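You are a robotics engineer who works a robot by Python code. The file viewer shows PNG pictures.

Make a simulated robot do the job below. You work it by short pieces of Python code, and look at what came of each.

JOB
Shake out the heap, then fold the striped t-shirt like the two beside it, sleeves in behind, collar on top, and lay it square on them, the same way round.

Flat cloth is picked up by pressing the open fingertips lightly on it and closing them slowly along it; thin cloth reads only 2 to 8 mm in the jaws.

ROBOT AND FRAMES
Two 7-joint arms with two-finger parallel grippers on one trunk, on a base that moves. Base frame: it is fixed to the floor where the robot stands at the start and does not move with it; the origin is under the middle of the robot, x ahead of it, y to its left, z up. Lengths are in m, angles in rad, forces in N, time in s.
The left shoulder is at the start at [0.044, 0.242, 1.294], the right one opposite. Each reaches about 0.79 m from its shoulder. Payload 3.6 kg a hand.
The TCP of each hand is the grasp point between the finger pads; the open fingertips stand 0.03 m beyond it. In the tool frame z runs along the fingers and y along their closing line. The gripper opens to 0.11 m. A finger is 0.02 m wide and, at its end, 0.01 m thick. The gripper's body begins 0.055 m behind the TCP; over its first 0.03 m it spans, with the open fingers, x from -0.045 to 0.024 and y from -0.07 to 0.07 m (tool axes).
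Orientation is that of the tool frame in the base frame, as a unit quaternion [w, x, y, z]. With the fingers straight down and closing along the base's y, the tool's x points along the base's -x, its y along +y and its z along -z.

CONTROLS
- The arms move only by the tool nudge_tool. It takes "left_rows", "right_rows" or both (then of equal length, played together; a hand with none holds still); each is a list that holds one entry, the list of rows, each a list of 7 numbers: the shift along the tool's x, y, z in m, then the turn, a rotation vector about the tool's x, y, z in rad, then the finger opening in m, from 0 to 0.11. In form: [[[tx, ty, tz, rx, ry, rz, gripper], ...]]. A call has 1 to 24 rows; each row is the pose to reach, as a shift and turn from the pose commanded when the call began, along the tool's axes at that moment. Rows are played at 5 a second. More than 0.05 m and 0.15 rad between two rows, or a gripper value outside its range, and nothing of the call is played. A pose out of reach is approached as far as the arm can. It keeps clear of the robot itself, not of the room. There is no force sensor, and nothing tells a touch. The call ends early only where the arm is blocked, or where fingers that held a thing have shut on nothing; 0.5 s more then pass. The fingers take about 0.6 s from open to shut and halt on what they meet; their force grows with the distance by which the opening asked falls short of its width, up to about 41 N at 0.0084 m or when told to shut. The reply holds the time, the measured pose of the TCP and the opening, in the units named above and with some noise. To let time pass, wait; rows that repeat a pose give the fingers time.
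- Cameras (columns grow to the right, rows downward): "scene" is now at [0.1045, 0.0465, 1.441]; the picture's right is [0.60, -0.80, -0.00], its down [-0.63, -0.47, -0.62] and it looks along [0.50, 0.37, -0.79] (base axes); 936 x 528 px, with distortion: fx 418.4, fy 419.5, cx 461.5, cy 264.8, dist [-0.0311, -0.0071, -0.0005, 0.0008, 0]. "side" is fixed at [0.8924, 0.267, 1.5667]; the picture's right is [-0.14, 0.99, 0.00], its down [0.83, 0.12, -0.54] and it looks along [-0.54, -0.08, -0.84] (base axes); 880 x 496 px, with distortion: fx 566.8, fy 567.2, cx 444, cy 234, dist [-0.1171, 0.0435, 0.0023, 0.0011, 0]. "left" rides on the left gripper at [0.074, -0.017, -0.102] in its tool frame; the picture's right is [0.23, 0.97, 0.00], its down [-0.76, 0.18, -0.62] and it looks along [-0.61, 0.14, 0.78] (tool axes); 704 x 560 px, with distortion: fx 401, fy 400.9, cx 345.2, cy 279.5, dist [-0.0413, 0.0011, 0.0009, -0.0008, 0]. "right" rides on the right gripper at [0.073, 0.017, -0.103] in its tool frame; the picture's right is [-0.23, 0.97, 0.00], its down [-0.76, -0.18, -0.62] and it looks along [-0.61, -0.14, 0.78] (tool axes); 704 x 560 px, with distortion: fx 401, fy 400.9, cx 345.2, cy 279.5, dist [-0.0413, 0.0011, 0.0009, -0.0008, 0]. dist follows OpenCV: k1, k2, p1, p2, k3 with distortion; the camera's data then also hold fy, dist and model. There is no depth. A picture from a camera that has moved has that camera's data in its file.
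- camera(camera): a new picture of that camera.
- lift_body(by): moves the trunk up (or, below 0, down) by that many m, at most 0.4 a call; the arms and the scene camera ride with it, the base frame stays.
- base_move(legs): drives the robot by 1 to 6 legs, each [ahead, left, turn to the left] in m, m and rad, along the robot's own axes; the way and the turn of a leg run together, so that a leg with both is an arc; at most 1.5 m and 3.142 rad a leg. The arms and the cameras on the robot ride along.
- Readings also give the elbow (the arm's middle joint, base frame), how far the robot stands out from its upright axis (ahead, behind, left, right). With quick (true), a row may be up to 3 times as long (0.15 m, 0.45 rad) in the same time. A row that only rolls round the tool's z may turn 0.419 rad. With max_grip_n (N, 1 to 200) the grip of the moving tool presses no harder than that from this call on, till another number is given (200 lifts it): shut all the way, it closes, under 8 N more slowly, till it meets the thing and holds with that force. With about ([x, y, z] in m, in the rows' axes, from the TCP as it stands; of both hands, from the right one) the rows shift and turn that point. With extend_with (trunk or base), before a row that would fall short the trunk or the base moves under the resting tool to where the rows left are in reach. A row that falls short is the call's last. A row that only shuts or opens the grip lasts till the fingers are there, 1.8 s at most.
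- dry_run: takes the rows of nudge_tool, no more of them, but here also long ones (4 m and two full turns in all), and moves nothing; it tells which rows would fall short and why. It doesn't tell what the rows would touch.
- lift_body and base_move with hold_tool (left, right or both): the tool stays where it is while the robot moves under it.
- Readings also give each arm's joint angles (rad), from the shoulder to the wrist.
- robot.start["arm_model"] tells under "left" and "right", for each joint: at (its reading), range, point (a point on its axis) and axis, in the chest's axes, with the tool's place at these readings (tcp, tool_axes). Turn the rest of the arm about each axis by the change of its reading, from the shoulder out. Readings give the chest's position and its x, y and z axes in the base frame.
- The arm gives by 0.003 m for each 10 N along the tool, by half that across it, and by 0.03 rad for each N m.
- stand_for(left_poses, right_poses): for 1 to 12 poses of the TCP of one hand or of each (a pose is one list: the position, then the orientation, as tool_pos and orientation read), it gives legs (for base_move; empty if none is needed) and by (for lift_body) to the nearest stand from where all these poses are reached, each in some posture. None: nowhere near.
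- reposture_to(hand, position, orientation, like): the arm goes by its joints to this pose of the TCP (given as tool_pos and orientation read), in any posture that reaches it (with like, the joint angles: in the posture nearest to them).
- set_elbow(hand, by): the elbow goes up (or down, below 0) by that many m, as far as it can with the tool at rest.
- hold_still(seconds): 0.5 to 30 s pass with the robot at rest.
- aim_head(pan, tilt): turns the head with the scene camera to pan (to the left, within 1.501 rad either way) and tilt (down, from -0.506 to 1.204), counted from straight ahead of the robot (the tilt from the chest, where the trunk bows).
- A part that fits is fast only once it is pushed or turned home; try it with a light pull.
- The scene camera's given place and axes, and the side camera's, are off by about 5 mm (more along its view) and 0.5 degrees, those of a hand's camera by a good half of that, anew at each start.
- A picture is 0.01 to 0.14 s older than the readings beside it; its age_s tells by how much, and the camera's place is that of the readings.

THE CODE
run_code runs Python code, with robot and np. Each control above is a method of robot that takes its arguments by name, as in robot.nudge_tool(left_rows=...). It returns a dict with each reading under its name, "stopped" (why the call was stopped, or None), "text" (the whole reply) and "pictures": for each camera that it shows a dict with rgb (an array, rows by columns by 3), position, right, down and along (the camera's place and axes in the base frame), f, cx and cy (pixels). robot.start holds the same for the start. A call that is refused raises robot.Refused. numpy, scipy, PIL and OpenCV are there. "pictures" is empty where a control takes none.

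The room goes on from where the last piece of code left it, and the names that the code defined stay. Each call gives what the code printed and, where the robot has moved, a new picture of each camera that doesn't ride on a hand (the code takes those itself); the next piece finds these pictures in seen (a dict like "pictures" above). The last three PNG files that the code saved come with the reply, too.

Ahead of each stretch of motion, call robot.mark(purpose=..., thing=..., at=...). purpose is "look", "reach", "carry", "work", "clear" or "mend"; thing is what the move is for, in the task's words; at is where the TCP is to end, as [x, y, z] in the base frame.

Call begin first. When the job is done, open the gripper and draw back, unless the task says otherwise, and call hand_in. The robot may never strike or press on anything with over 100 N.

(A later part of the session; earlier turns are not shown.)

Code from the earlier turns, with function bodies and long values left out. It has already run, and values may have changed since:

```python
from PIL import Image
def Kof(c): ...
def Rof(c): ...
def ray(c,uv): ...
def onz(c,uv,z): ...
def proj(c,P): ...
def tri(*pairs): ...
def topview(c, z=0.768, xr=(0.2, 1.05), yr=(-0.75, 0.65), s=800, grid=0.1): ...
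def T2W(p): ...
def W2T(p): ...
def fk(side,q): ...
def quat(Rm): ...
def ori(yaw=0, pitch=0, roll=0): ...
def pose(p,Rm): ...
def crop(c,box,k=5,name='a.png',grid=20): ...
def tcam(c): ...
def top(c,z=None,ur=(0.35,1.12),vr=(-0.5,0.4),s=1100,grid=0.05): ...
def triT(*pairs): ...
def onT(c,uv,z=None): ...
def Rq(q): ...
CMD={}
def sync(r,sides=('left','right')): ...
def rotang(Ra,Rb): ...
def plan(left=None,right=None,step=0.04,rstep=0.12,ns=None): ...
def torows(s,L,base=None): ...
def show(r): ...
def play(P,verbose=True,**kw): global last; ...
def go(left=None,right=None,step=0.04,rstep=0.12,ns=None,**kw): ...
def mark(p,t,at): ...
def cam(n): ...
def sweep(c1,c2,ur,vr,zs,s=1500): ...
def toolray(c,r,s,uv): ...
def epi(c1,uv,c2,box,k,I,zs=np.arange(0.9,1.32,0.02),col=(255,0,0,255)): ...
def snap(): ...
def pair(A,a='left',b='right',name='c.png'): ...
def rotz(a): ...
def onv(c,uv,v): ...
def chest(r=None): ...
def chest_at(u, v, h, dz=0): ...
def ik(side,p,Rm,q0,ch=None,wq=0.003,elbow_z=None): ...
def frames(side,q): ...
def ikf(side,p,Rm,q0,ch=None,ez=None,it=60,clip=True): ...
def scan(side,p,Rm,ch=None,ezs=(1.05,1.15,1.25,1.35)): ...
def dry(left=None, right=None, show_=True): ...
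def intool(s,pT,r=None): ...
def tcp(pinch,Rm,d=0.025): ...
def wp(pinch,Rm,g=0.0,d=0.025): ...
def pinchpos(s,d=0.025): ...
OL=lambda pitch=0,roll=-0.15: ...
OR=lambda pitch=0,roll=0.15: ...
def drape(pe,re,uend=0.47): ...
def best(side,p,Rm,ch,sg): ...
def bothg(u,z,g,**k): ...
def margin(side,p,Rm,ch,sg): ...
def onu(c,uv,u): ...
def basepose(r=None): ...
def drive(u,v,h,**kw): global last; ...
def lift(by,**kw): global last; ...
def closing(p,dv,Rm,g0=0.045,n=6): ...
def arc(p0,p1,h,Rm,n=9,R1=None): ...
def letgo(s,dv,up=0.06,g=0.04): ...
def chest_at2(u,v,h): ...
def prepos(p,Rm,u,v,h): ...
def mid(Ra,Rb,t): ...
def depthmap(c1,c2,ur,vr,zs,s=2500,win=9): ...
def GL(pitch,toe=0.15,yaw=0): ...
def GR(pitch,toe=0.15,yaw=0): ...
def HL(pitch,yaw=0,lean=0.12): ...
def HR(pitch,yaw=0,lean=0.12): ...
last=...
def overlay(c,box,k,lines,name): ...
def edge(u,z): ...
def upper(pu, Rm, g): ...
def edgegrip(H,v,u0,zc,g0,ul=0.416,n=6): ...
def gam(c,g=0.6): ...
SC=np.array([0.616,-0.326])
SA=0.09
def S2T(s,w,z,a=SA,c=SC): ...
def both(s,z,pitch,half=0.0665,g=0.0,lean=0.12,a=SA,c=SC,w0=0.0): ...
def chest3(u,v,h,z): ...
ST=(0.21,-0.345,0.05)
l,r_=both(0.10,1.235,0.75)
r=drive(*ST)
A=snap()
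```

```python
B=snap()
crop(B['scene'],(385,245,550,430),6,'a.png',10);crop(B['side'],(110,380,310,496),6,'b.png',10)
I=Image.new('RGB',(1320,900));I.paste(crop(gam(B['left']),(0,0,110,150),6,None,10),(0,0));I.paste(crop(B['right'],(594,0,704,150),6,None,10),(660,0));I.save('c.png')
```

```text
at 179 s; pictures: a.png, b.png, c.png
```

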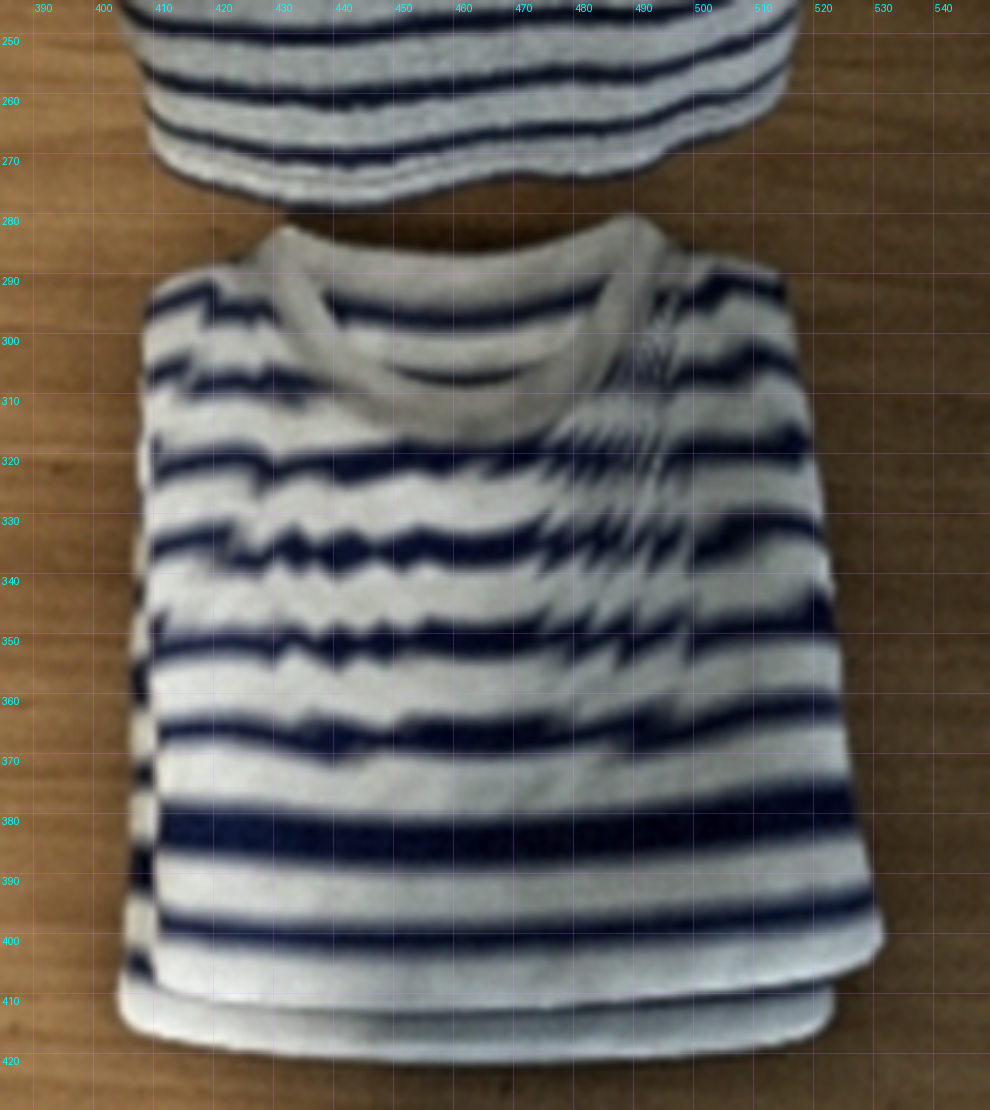

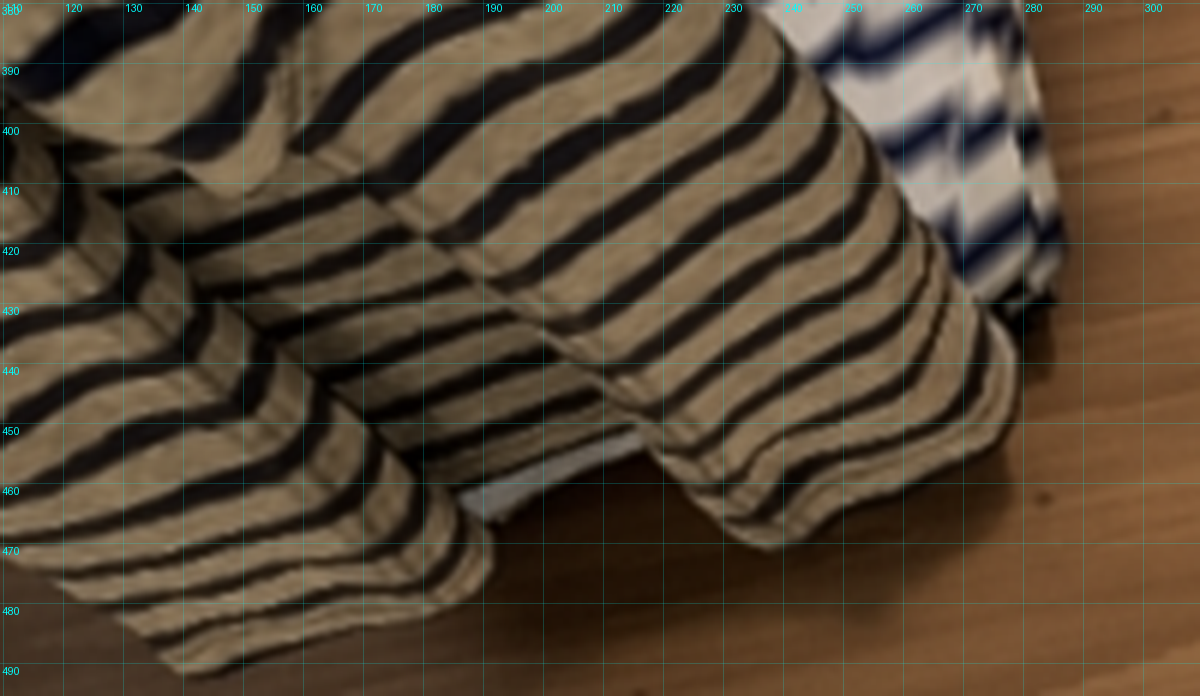

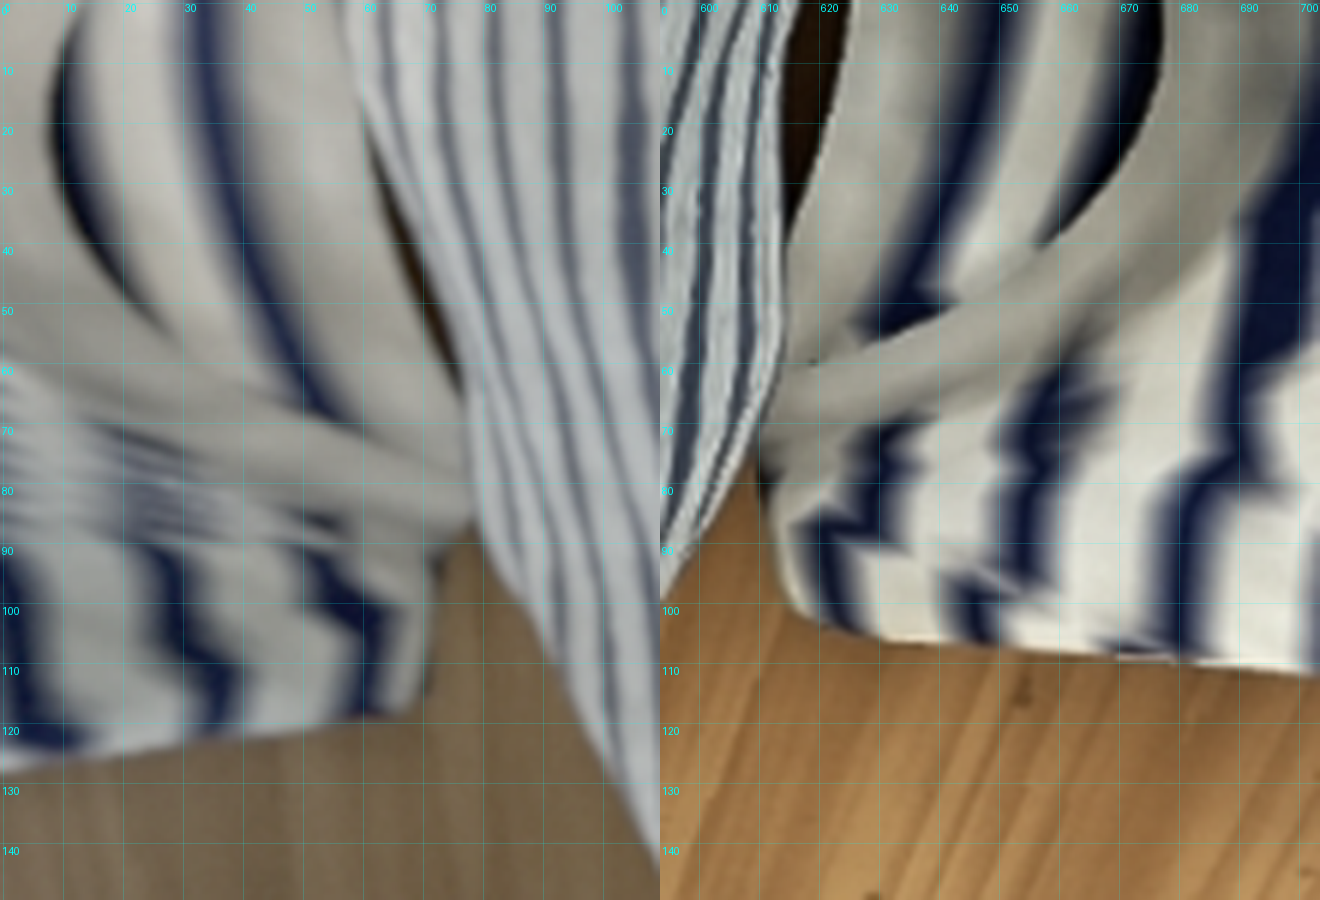

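```python
S0=A0s=robot.start['pictures']['side'];sc=B['scene']
def T2S(p,a=SA,c=SC):
    p=np.atleast_2d(p);d=p[:,:2]-c;return np.c_[d[:,0]*np.cos(a)+d[:,1]*np.sin(a),-d[:,0]*np.sin(a)+d[:,1]*np.cos(a),p[:,2]]
pts={'neckL':((258.5,449.5),(432,282)),'neckR':((184,471.5),(489.5,280)),'shL':((281.5,420),(409,293.5)),'shR':((151,459.5),(514.5,290)),'nearL':((256,301.5),(411,404)),'nearR':((143,333),(531,399)),'collarfront':((221,417),(460,308.5))}
for k,(a,b) in pts.items():
    p,e=triT((S0,a),(sc,b));print(k,p,e,T2S(p),'scene only',T2S(onT(sc,[b],0.812)))
print('shR by left cam',triT((B['left'],(68,117.5)),(sc,(514.5,290))),T2S(onT(B['left'],[(68,117.5),(0,127.5)],0.815)))
print('shL by right cam',triT((B['right'],(616,101.5)),(sc,(409,293.5))),T2S(onT(B['right'],[(616,101.5),(703,112)],0.815)))
print('hem L',T2S(triT((B['side'],(279,442)),(sc,(409,269)))[0]),triT((B['side'],(279,442)),(sc,(409,269)))[1])
print('hem R',T2S(triT((B['side'],(139,491)),(sc,(514.5,259)))[0]),triT((B['side'],(139,491)),(sc,(514.5,259)))[1])
print('hem front',T2S(onT(sc,[(409,269),(440,279),(480,274),(500,268),(514.5,259)],0.84)))
print('hem flaps',T2S(onT(B['side'],[(238,471),(275,453),(185,480),(142,492),(200,456)],0.84)))
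print('tips',T2S(np.array([CMD[s][0]+0.03*W2T(CMD[s][1][:,2]) for s in CMD])))
```

```text
neckL [ 0.7217 -0.2659  0.8079] [0.0032 0.0032] [[0.1107 0.0503 0.8079]] scene only [[0.1068 0.0531 0.812 ]]
neckR [ 0.7311 -0.3644  0.808 ] [0.0033 0.0033] [[ 0.1111 -0.0486  0.808 ]] scene only [[ 0.107 -0.045  0.812]]
shL [ 0.6916 -0.2308  0.8163] [0.0031 0.0031] [[0.0838 0.088  0.8163]] scene only [[0.0853 0.0914 0.812 ]]
shR [ 0.7091 -0.406   0.8139] [0.0031 0.0031] [[ 0.0856 -0.0881  0.8139]] scene only [[ 0.0854 -0.0854  0.812 ]]
nearL [ 0.5093 -0.2555  0.8183] [0.0023 0.0023] [[-0.0999  0.0798  0.8183]] scene only [[-0.0987  0.0827  0.812 ]]
nearR [ 0.5253 -0.4244  0.8175] [0.0023 0.0023] [[-0.0991 -0.0899  0.8175]] scene only [[-0.0982 -0.0886  0.812 ]]
collarfront [ 0.6701 -0.3149  0.8105] [0.0012 0.0012] [[0.0549 0.0062 0.8105]] scene only [[0.0535 0.0074 0.812 ]]
shR by left cam (array([ 0.7157, -0.4063,  0.8051]), array([0.003, 0.003])) [[ 0.0921 -0.0867  0.815 ]
 [ 0.0276 -0.0883  0.815 ]]
shL by right cam (array([ 0.7107, -0.2212,  0.7843]), array([0.0014, 0.0014])) [[0.0986 0.0829 0.815 ]
 [0.0183 0.0831 0.815 ]]
hem L [[0.1178 0.0857 0.8391]] [0.0043 0.0043]
hem R [[ 0.1291 -0.0912  0.8431]] [0.0045 0.0045]
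hem front [[ 0.1155  0.0896  0.84  ]
 [ 0.0937  0.0384  0.84  ]
 [ 0.101  -0.0273  0.84  ]
 [ 0.1117 -0.0613  0.84  ]
 [ 0.1292 -0.0874  0.84  ]]
hem flaps [[ 0.1396  0.0261  0.84  ]
 [ 0.1312  0.0745  0.84  ]
 [ 0.1318 -0.0398  0.84  ]
 [ 0.1311 -0.0937  0.84  ]
 [ 0.1079 -0.0183  0.84  ]]
tips [[ 0.0957  0.0735  1.2364]
 [ 0.0968 -0.0592  1.2353]]
at 179 s; pictures: none, as the robot has not moved
```

```python
def two(s,z,p,ds=0.0,dz=0.003,g=0.0,w0=-0.001,half=0.0665,lean=0.12):
    return wp(S2T(s+ds/2,w0+half,z+dz/2),HL(p,SA,lean),g,0.03),wp(S2T(s-ds/2,w0-half,z-dz/2),HR(p,SA,lean),g,0.03)
def LR(ws): return [w[0] for w in ws],[w[1] for w in ws]
p1=[two(0.082,1.213,0.72),two(0.047,1.188,0.6),two(0.003,1.14,0.42)]
p2=[two(-0.048,1.085,0.15),two(-0.09,1.035,-0.1)]
p3=[two(-0.05,1.005,-0.2),two(0.01,0.95,-0.3),two(0.066,0.865,-0.4)]
r=dry(*LR(p1+p2+p3))
if 'every row' in r['text']:
    mark('work','striped t-shirt, fold in half onto the stack',p1[-1][0][0])
    go(*LR(p1),step=0.015,rstep=0.06)
    A=snap();pair(A);crop(A['scene'],(375,200,560,440),5,'a.png',10);crop(A['side'],(90,270,320,496),5,'b.png',10)
```

```text
every row is in reach
["left joints allow a turn about the tool's z of: [4.189, -2.269]", "right joints allow a turn about the tool's z of: [2.443, -4.014]"]
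left T [ 0.6004 -0.2577  1.1686] cmd [ 0.6007 -0.258   1.1687] rot err 0.005 gap 0.0041 elbow [0.528  0.0366 1.2639] q [1.627, 0.476, -1.258, 2.21, 2.07, -2.215, 0.88]
right T [ 0.6122 -0.3978  1.1661] cmd [ 0.6133 -0.3976  1.1657] rot err 0.002 gap 0.0037 elbow [ 0.5584 -0.6914  1.2207] q [1.459, 0.501, -1.089, 2.231, 2.112, -2.37, 0.806]
t 181.5 stopped None chest [ 0.2371 -0.3384  1.2657]
at 182 s; pictures: scene, side, c.png, a.png, b.png
```

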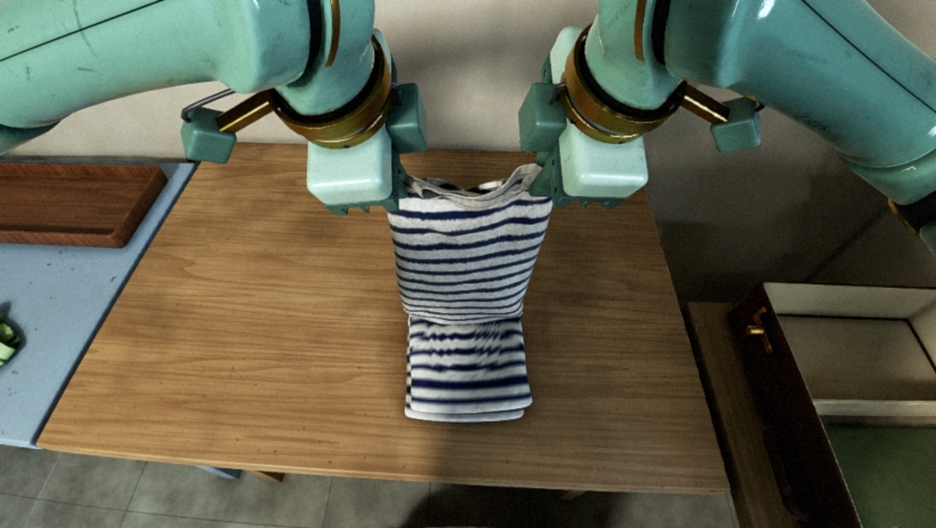

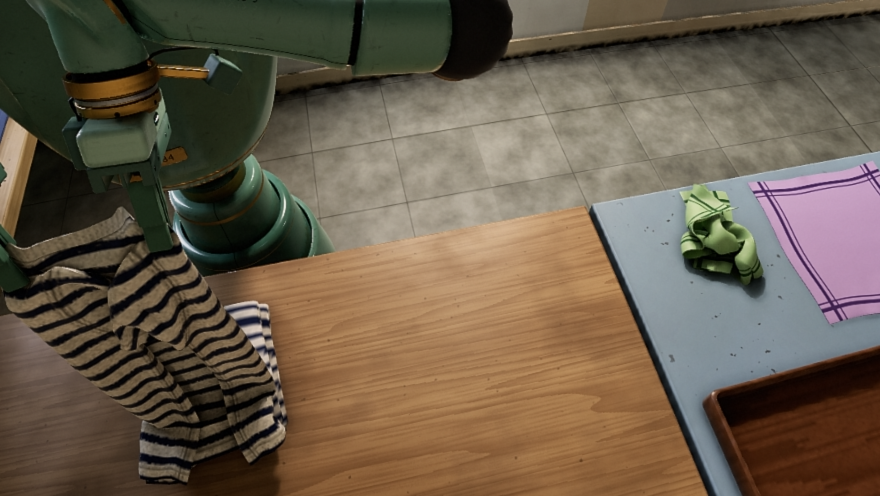

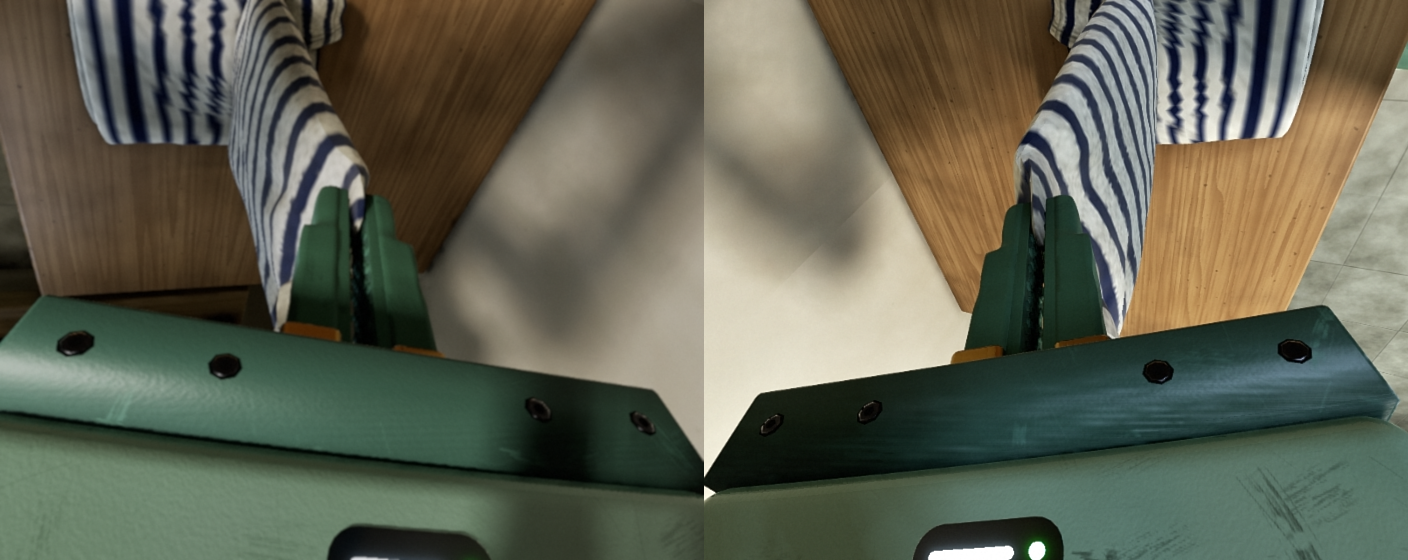

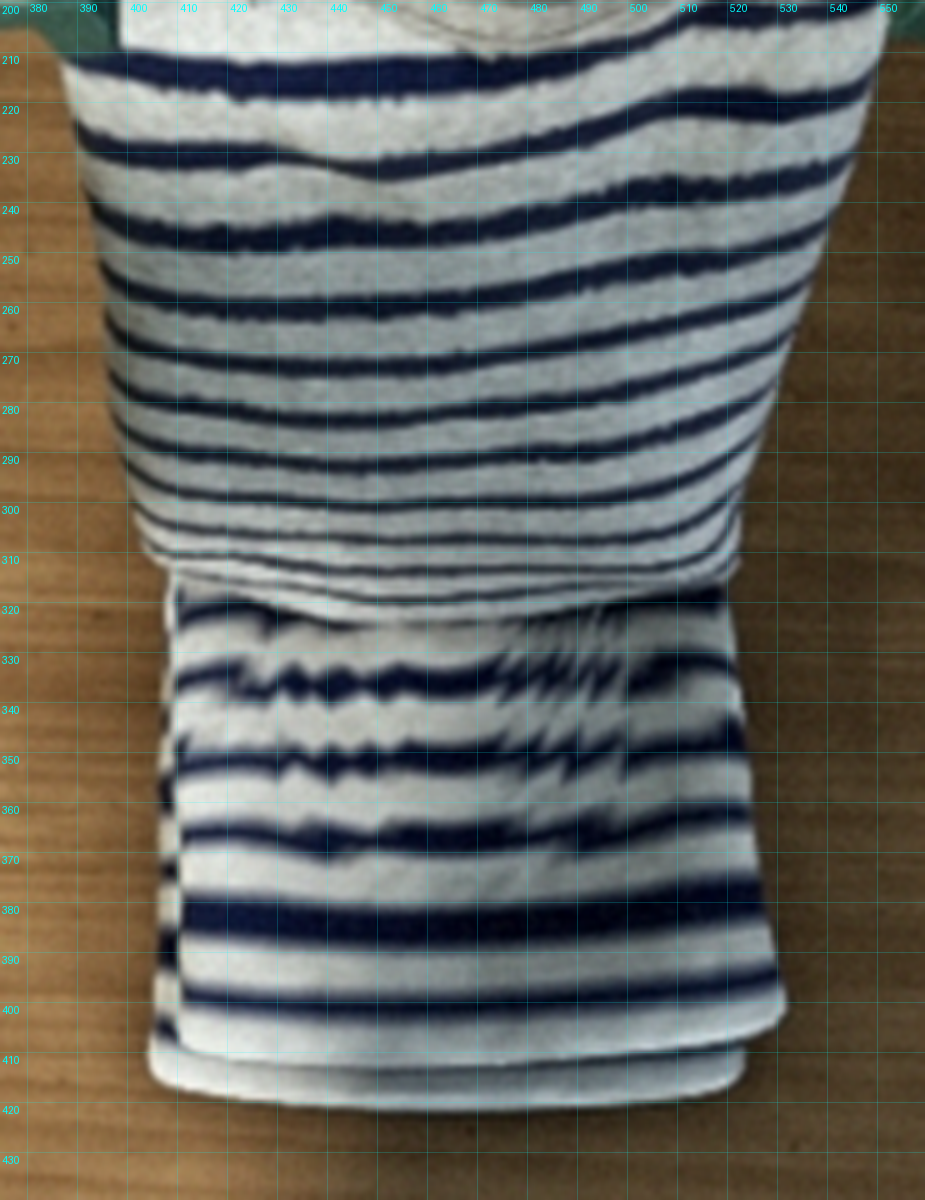

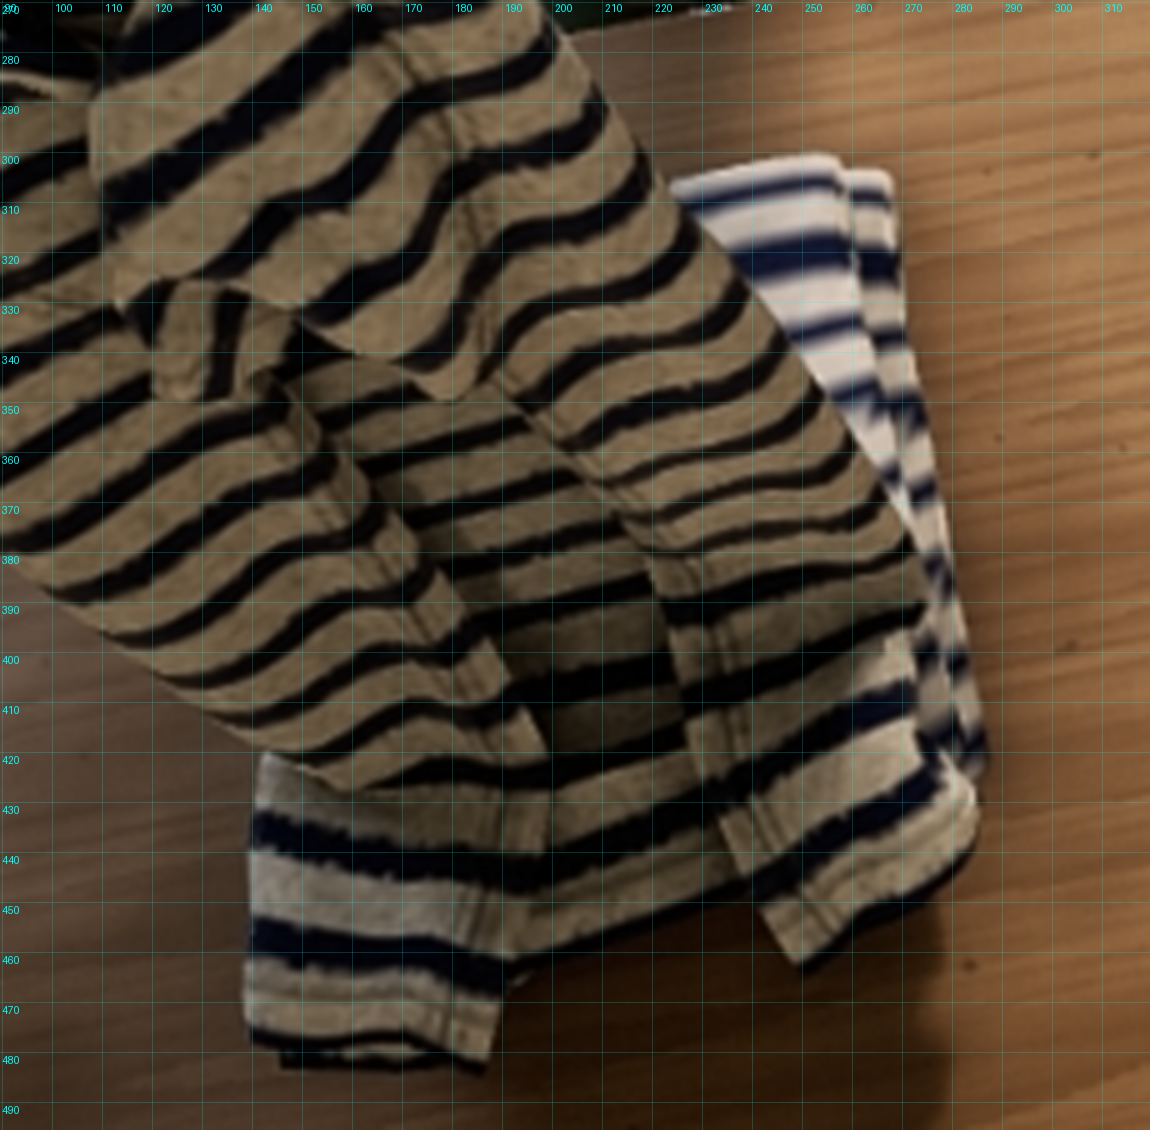

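```python
print(T2S(onT(A['side'],[(215,453),(284,437),(140,479),(250,464),(186,484),(274,392),(142,421)],0.822)))
print(T2S(onT(A['side'],[(215,453),(284,437),(140,479),(250,464),(186,484)],0.832)))
I=Image.new('RGB',(1200,700));I.paste(crop(gam(A['left']),(200,0,360,170),4,None,10),(0,0));I.paste(crop(A['right'],(330,0,480,170),4,None,10),(640,0));I.save('c.png')
```

```text
[[ 0.104  -0.005   0.822 ]
 [ 0.1095  0.0854  0.822 ]
 [ 0.1093 -0.1035  0.822 ]
 [ 0.1306  0.0373  0.822 ]
 [ 0.132  -0.0457  0.822 ]
 [ 0.0462  0.0827  0.822 ]
 [ 0.0343 -0.0971  0.822 ]]
[[ 0.1071 -0.0018  0.832 ]
 [ 0.1125  0.0874  0.832 ]
 [ 0.1123 -0.099   0.832 ]
 [ 0.1333  0.0399  0.832 ]
 [ 0.1347 -0.042   0.832 ]]
at 182 s; pictures: c.png
```

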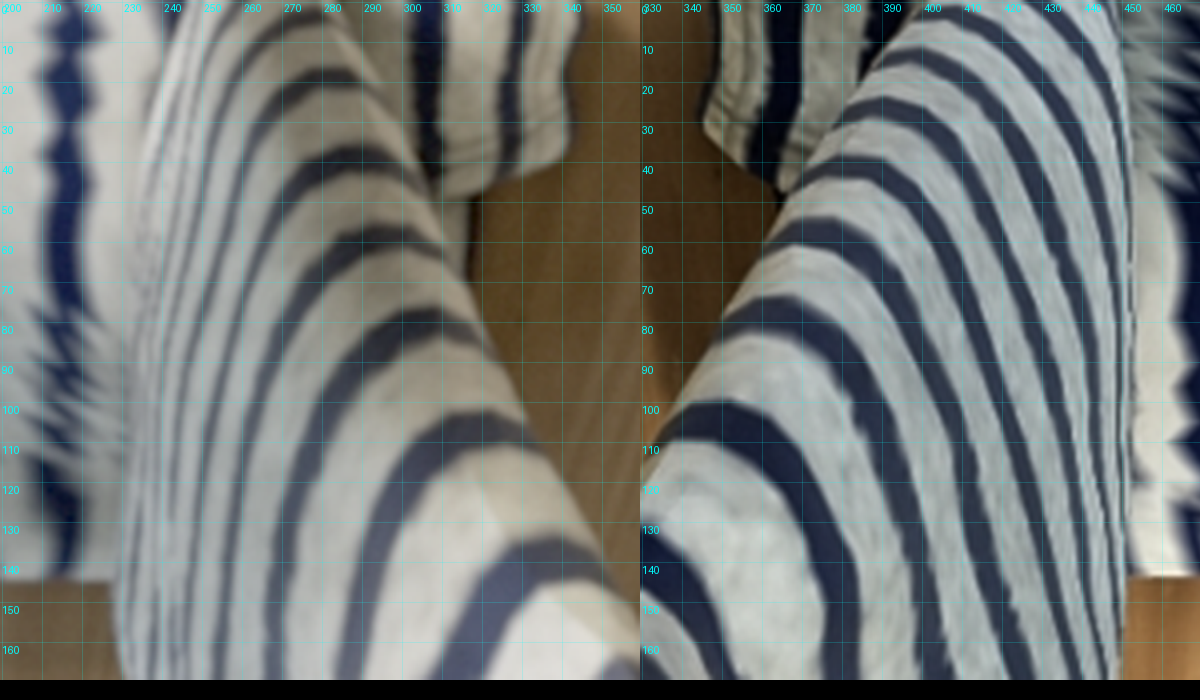

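```python
p2=[two(-0.045,1.135,0.15,w0=0.003)]
go(*LR(p2),step=0.012,rstep=0.06)
A=snap();crop(A['scene'],(375,240,560,440),5,'a.png',10);crop(A['side'],(90,270,320,496),5,'b.png',10)
```

```text
["left joints allow a turn about the tool's z of: [4.363, -3.316]", "right joints allow a turn about the tool's z of: [3.491, -4.189]"]
left T [ 0.5598 -0.2584  1.1666] cmd [ 0.5602 -0.2576  1.1659] rot err 0.007 gap 0.0041 elbow [0.5264 0.0405 1.275 ] q [1.663, 0.487, -1.255, 2.178, 2.339, -2.159, 0.895]
right T [ 0.572  -0.3982  1.164 ] cmd [ 0.5728 -0.3973  1.1629] rot err 0.004 gap 0.0037 elbow [ 0.5599 -0.6932  1.2458] q [1.553, 0.508, -1.147, 2.183, 2.381, -2.281, 0.838]
t 183.6 stopped None chest [ 0.2371 -0.3386  1.2656]
at 184 s; pictures: scene, side, a.png, b.png
```

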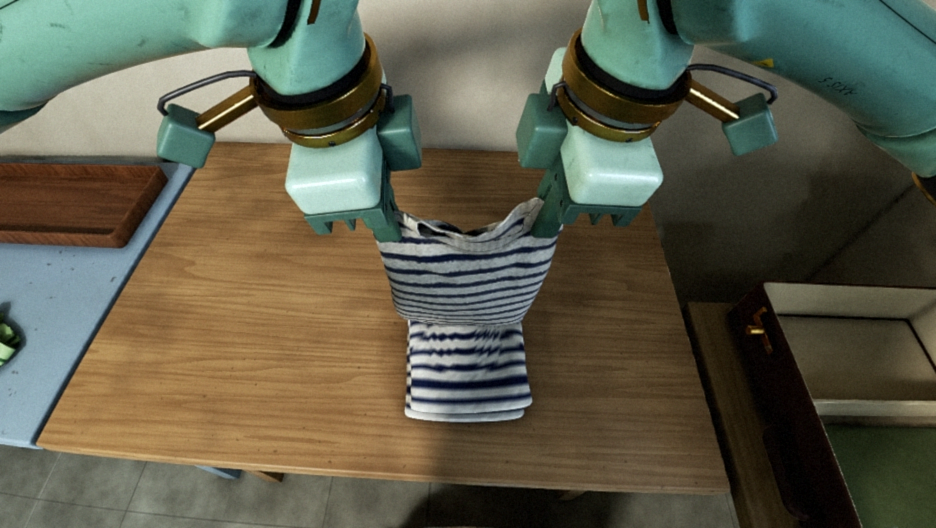

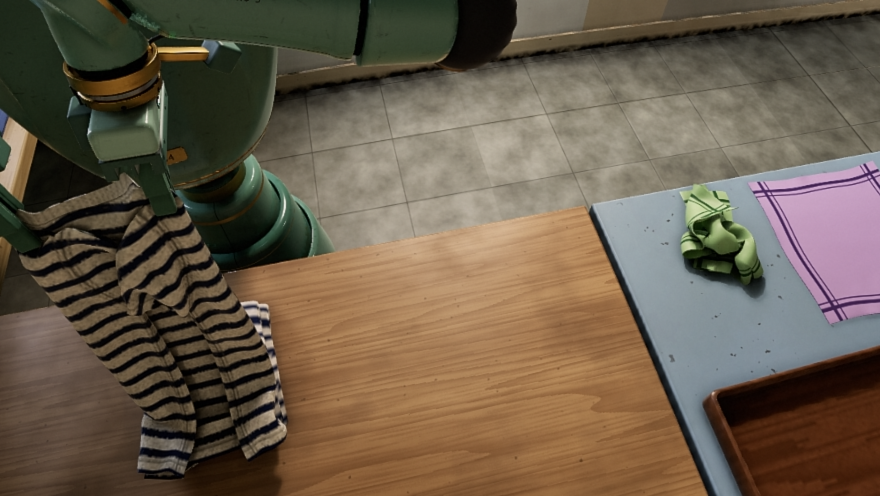

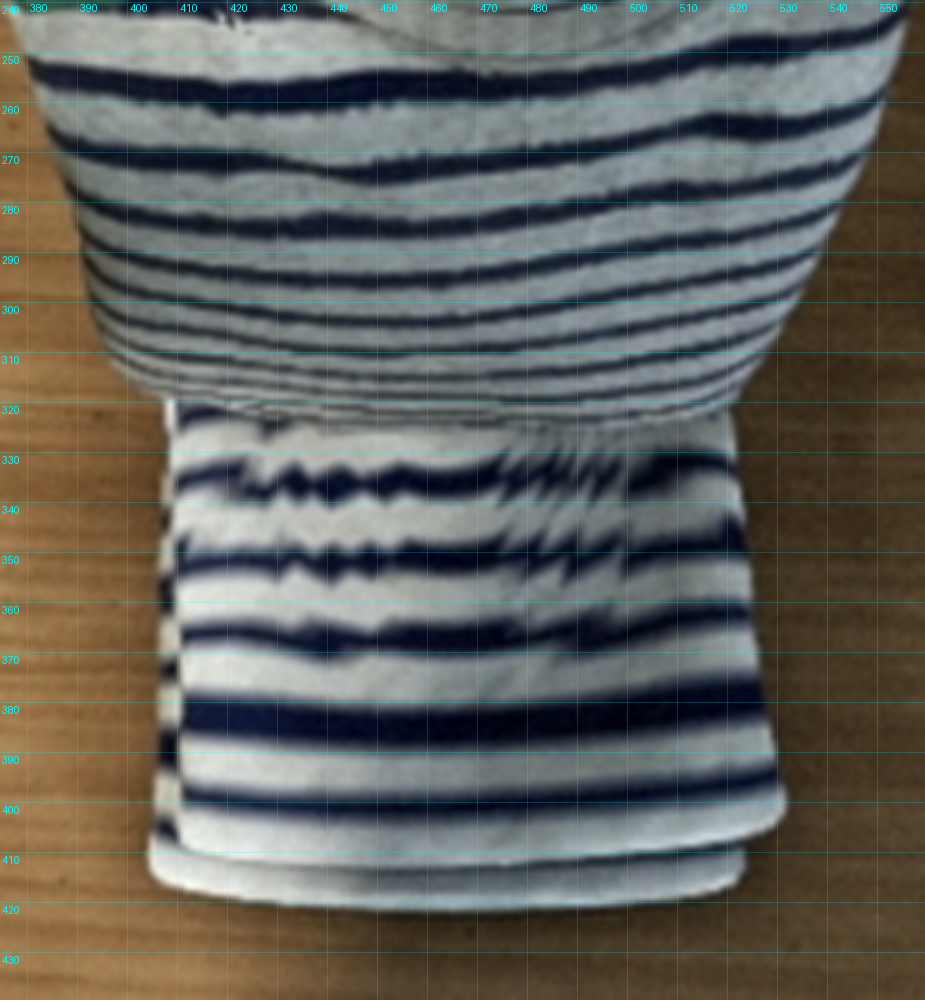

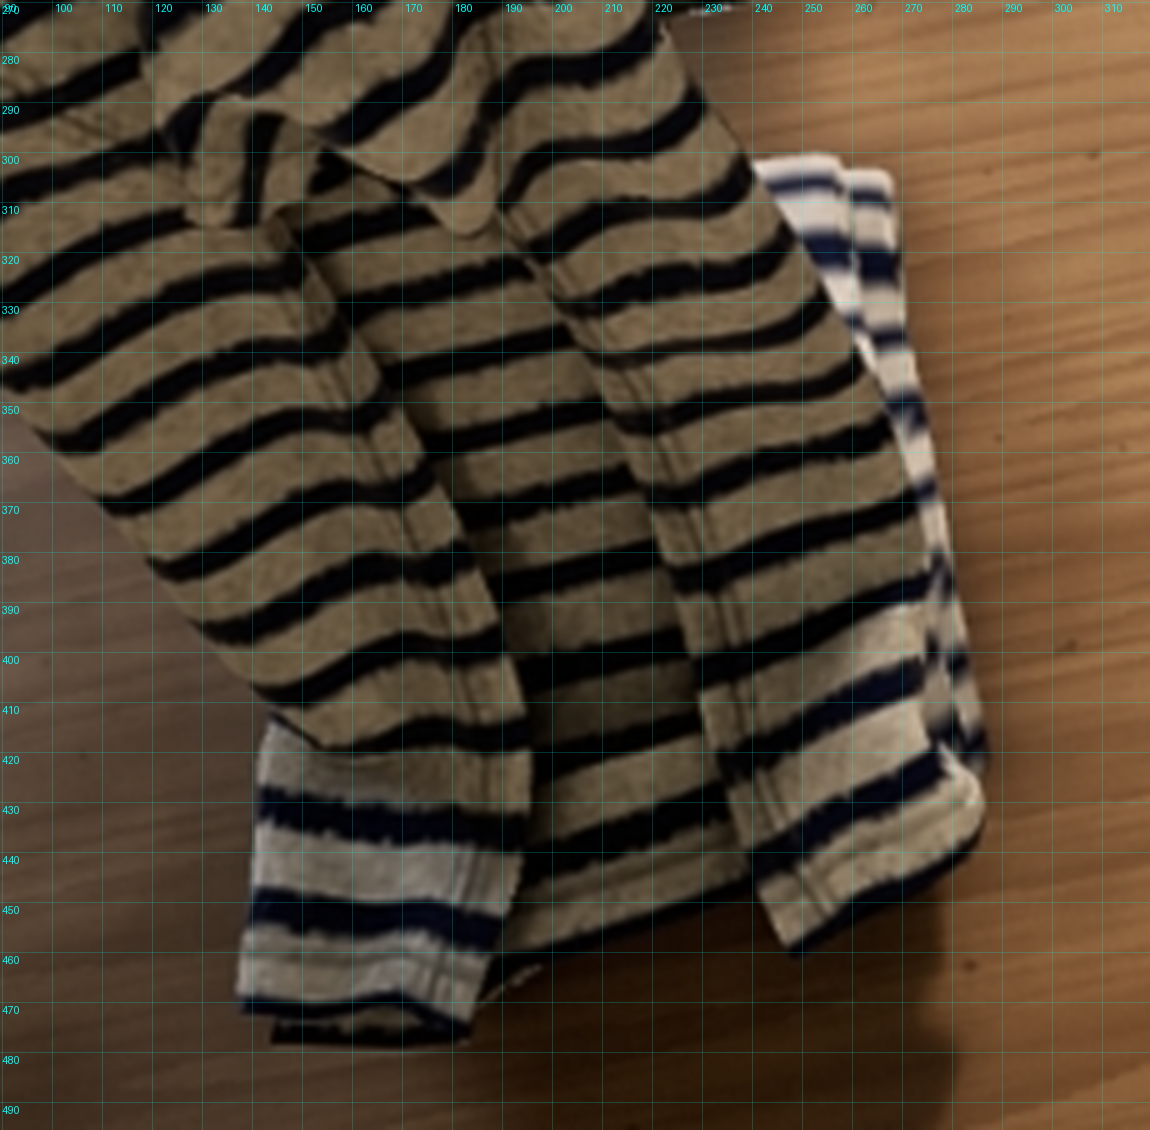

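```python
go(*LR([two(-0.057,1.162,0.1,w0=0.005)]),step=0.008,rstep=0.06)
A=snap();crop(A['scene'],(375,240,560,440),5,'a.png',10);crop(A['side'],(90,270,320,496),5,'b.png',10)
```

```text
["left joints allow a turn about the tool's z of: [4.363, -3.316]", "right joints allow a turn about the tool's z of: [3.316, -4.363]"]
left T [ 0.5494 -0.2562  1.1928] cmd [ 0.5495 -0.2566  1.1931] rot err 0.008 gap 0.0041 elbow [0.5228 0.0429 1.298 ] q [1.735, 0.496, -1.239, 2.154, 2.464, -2.149, 0.894]
right T [ 0.5618 -0.3963  1.19  ] cmd [ 0.5621 -0.3962  1.1901] rot err 0.006 gap 0.0037 elbow [ 0.5609 -0.6902  1.271 ] q [1.632, 0.499, -1.14, 2.15, 2.508, -2.279, 0.864]
t 185.8 stopped None chest [ 0.2369 -0.3383  1.2669]
at 187 s; pictures: scene, side, a.png, b.png
```

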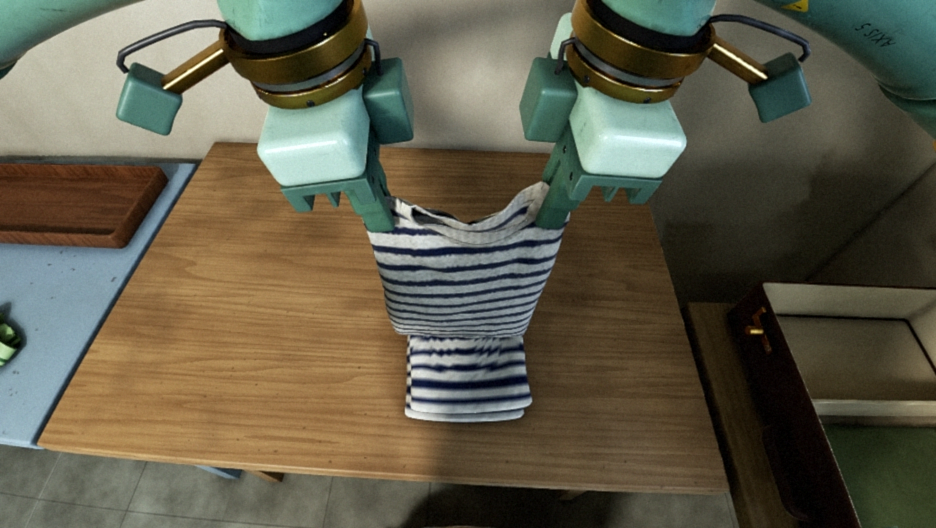

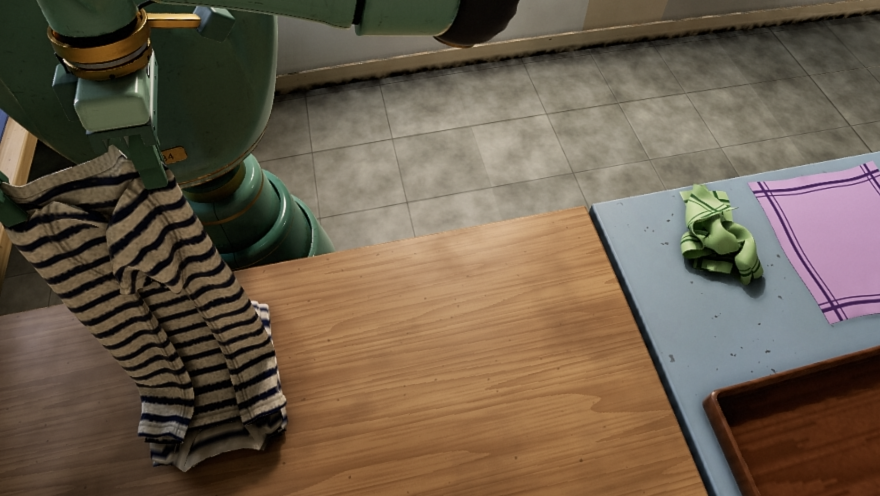

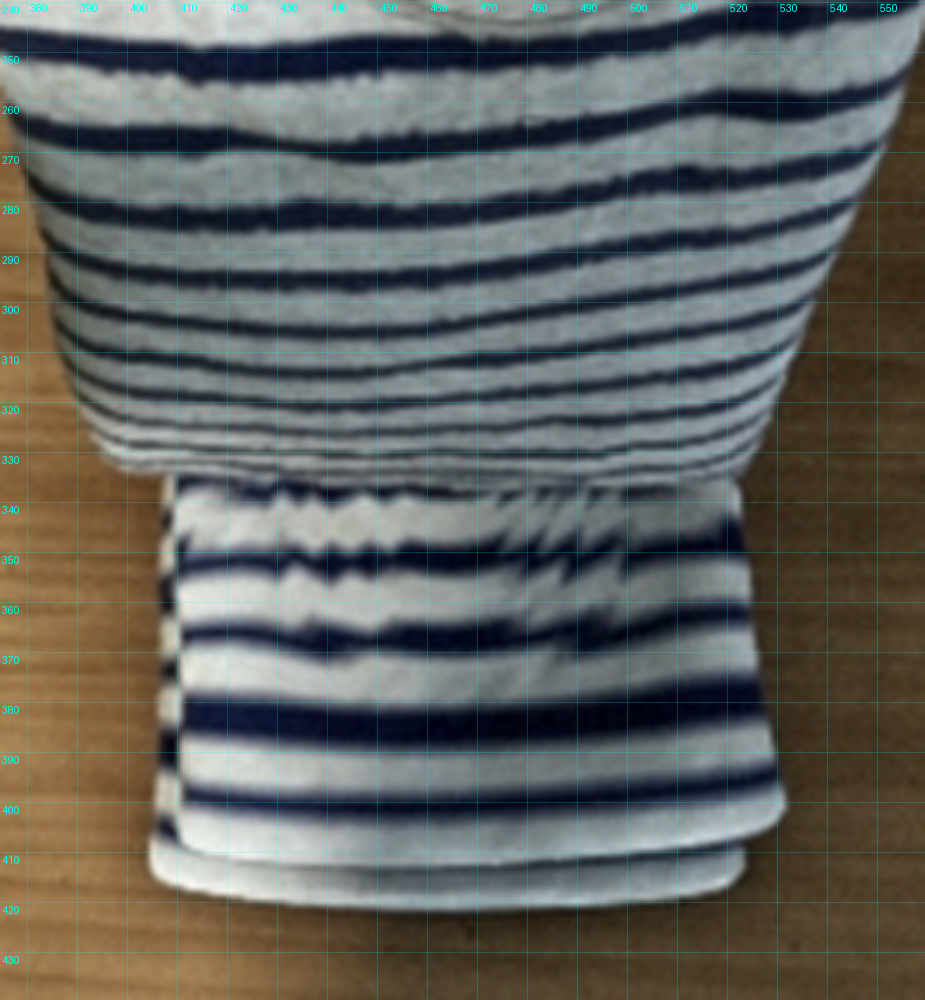

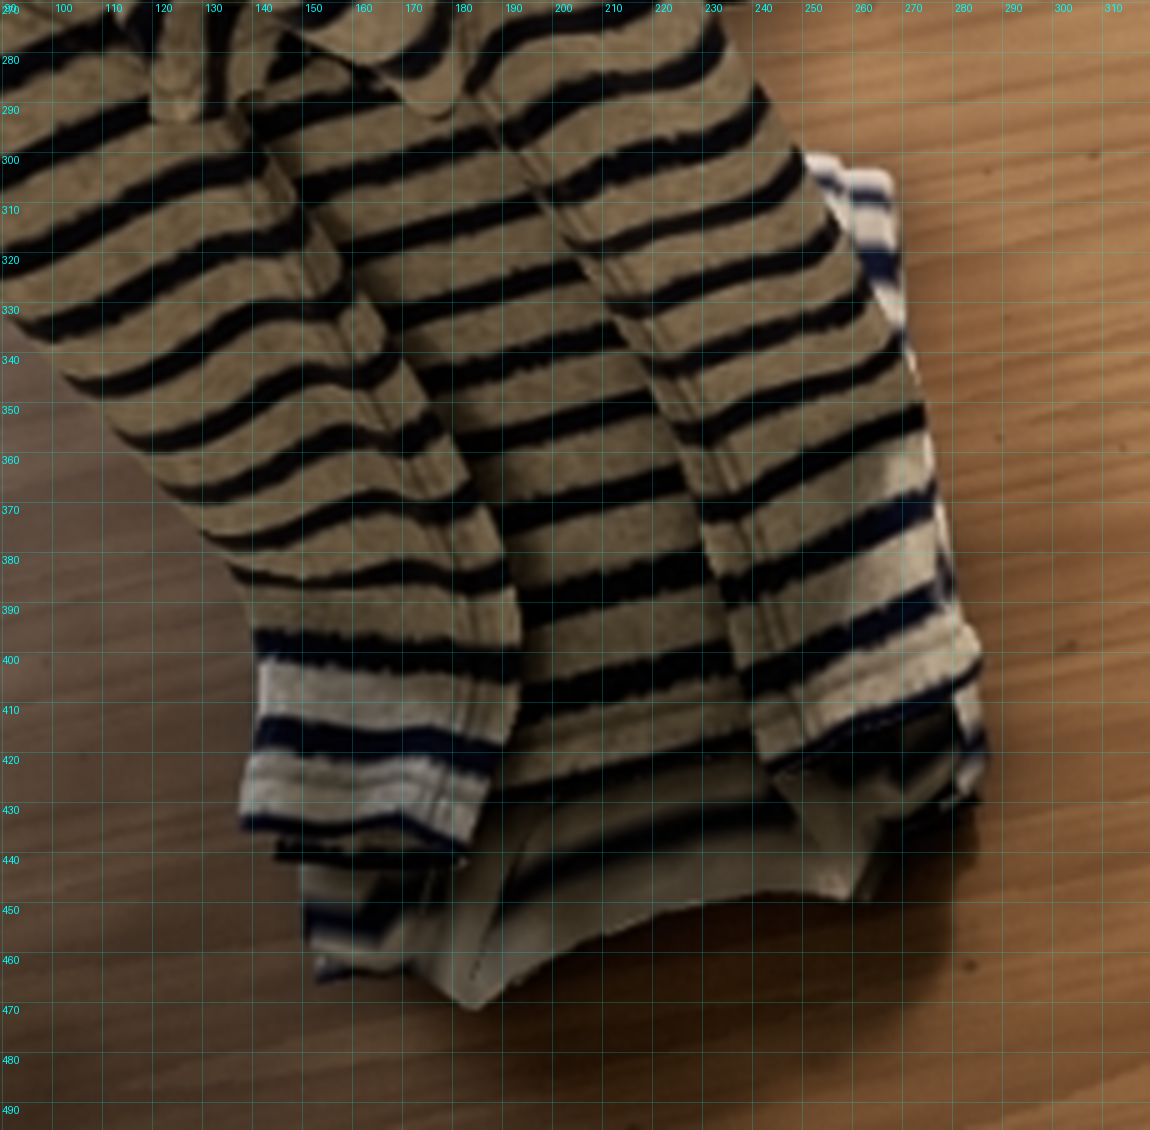

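```python
print(T2S(onT(A['side'],[(213,423),(285,402),(138,434),(244,425),(182,442)],0.824)))
p2=[two(-0.078,1.108,0.0,w0=0.003),two(-0.1,1.06,-0.1,w0=0.002),two(-0.098,1.035,-0.15,w0=0.002)]
p3=[two(-0.055,1.018,-0.22,ds=0.002,w0=0.001),two(-0.005,0.987,-0.3,ds=0.004,dz=0.002,w0=0.001),two(0.038,0.935,-0.36,ds=0.005,dz=0.001,w0=0.001),two(0.062,0.885,-0.4,ds=0.006,dz=0,w0=0.001)]
r=dry(*LR(p2+p3))
if 'every row' in r['text']:
    mark('work','striped t-shirt, fold in half onto the stack',p3[-1][0][0])
    go(*LR(p2+p3),step=0.015,rstep=0.06)
    A=snap();pair(A);crop(A['scene'],(375,240,560,440),5,'a.png',10);crop(A['side'],(90,270,320,496),5,'b.png',10)
```

```text
[[ 0.0651 -0.0024  0.824 ]
 [ 0.0649  0.0951  0.824 ]
 [ 0.0511 -0.1024  0.824 ]
 [ 0.0795  0.0374  0.824 ]
 [ 0.0783 -0.0452  0.824 ]]
every row is in reach
["left joints allow a turn about the tool's z of: [3.142, -3.491]", "right joints allow a turn about the tool's z of: [3.491, -3.142]"]
left T [ 0.6864 -0.2473  0.9121] cmd [ 0.6859 -0.2483  0.9124] rot err 0.006 gap 0.0041 elbow [ 0.5192 -0.0574  1.1192] q [1.14, 0.166, -1.182, 0.983, 2.087, -2.122, -0.03]
right T [ 0.692  -0.3885  0.9129] cmd [ 0.6925 -0.3885  0.9124] rot err 0.004 gap 0.0037 elbow [ 0.5387 -0.5824  1.1051] q [1.077, 0.136, -1.035, 0.988, 2.03, -2.276, -0.026]
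t 194.3 stopped None chest [ 0.2371 -0.3383  1.2656]
at 194 s; pictures: scene, side, c.png, a.png, b.png
```

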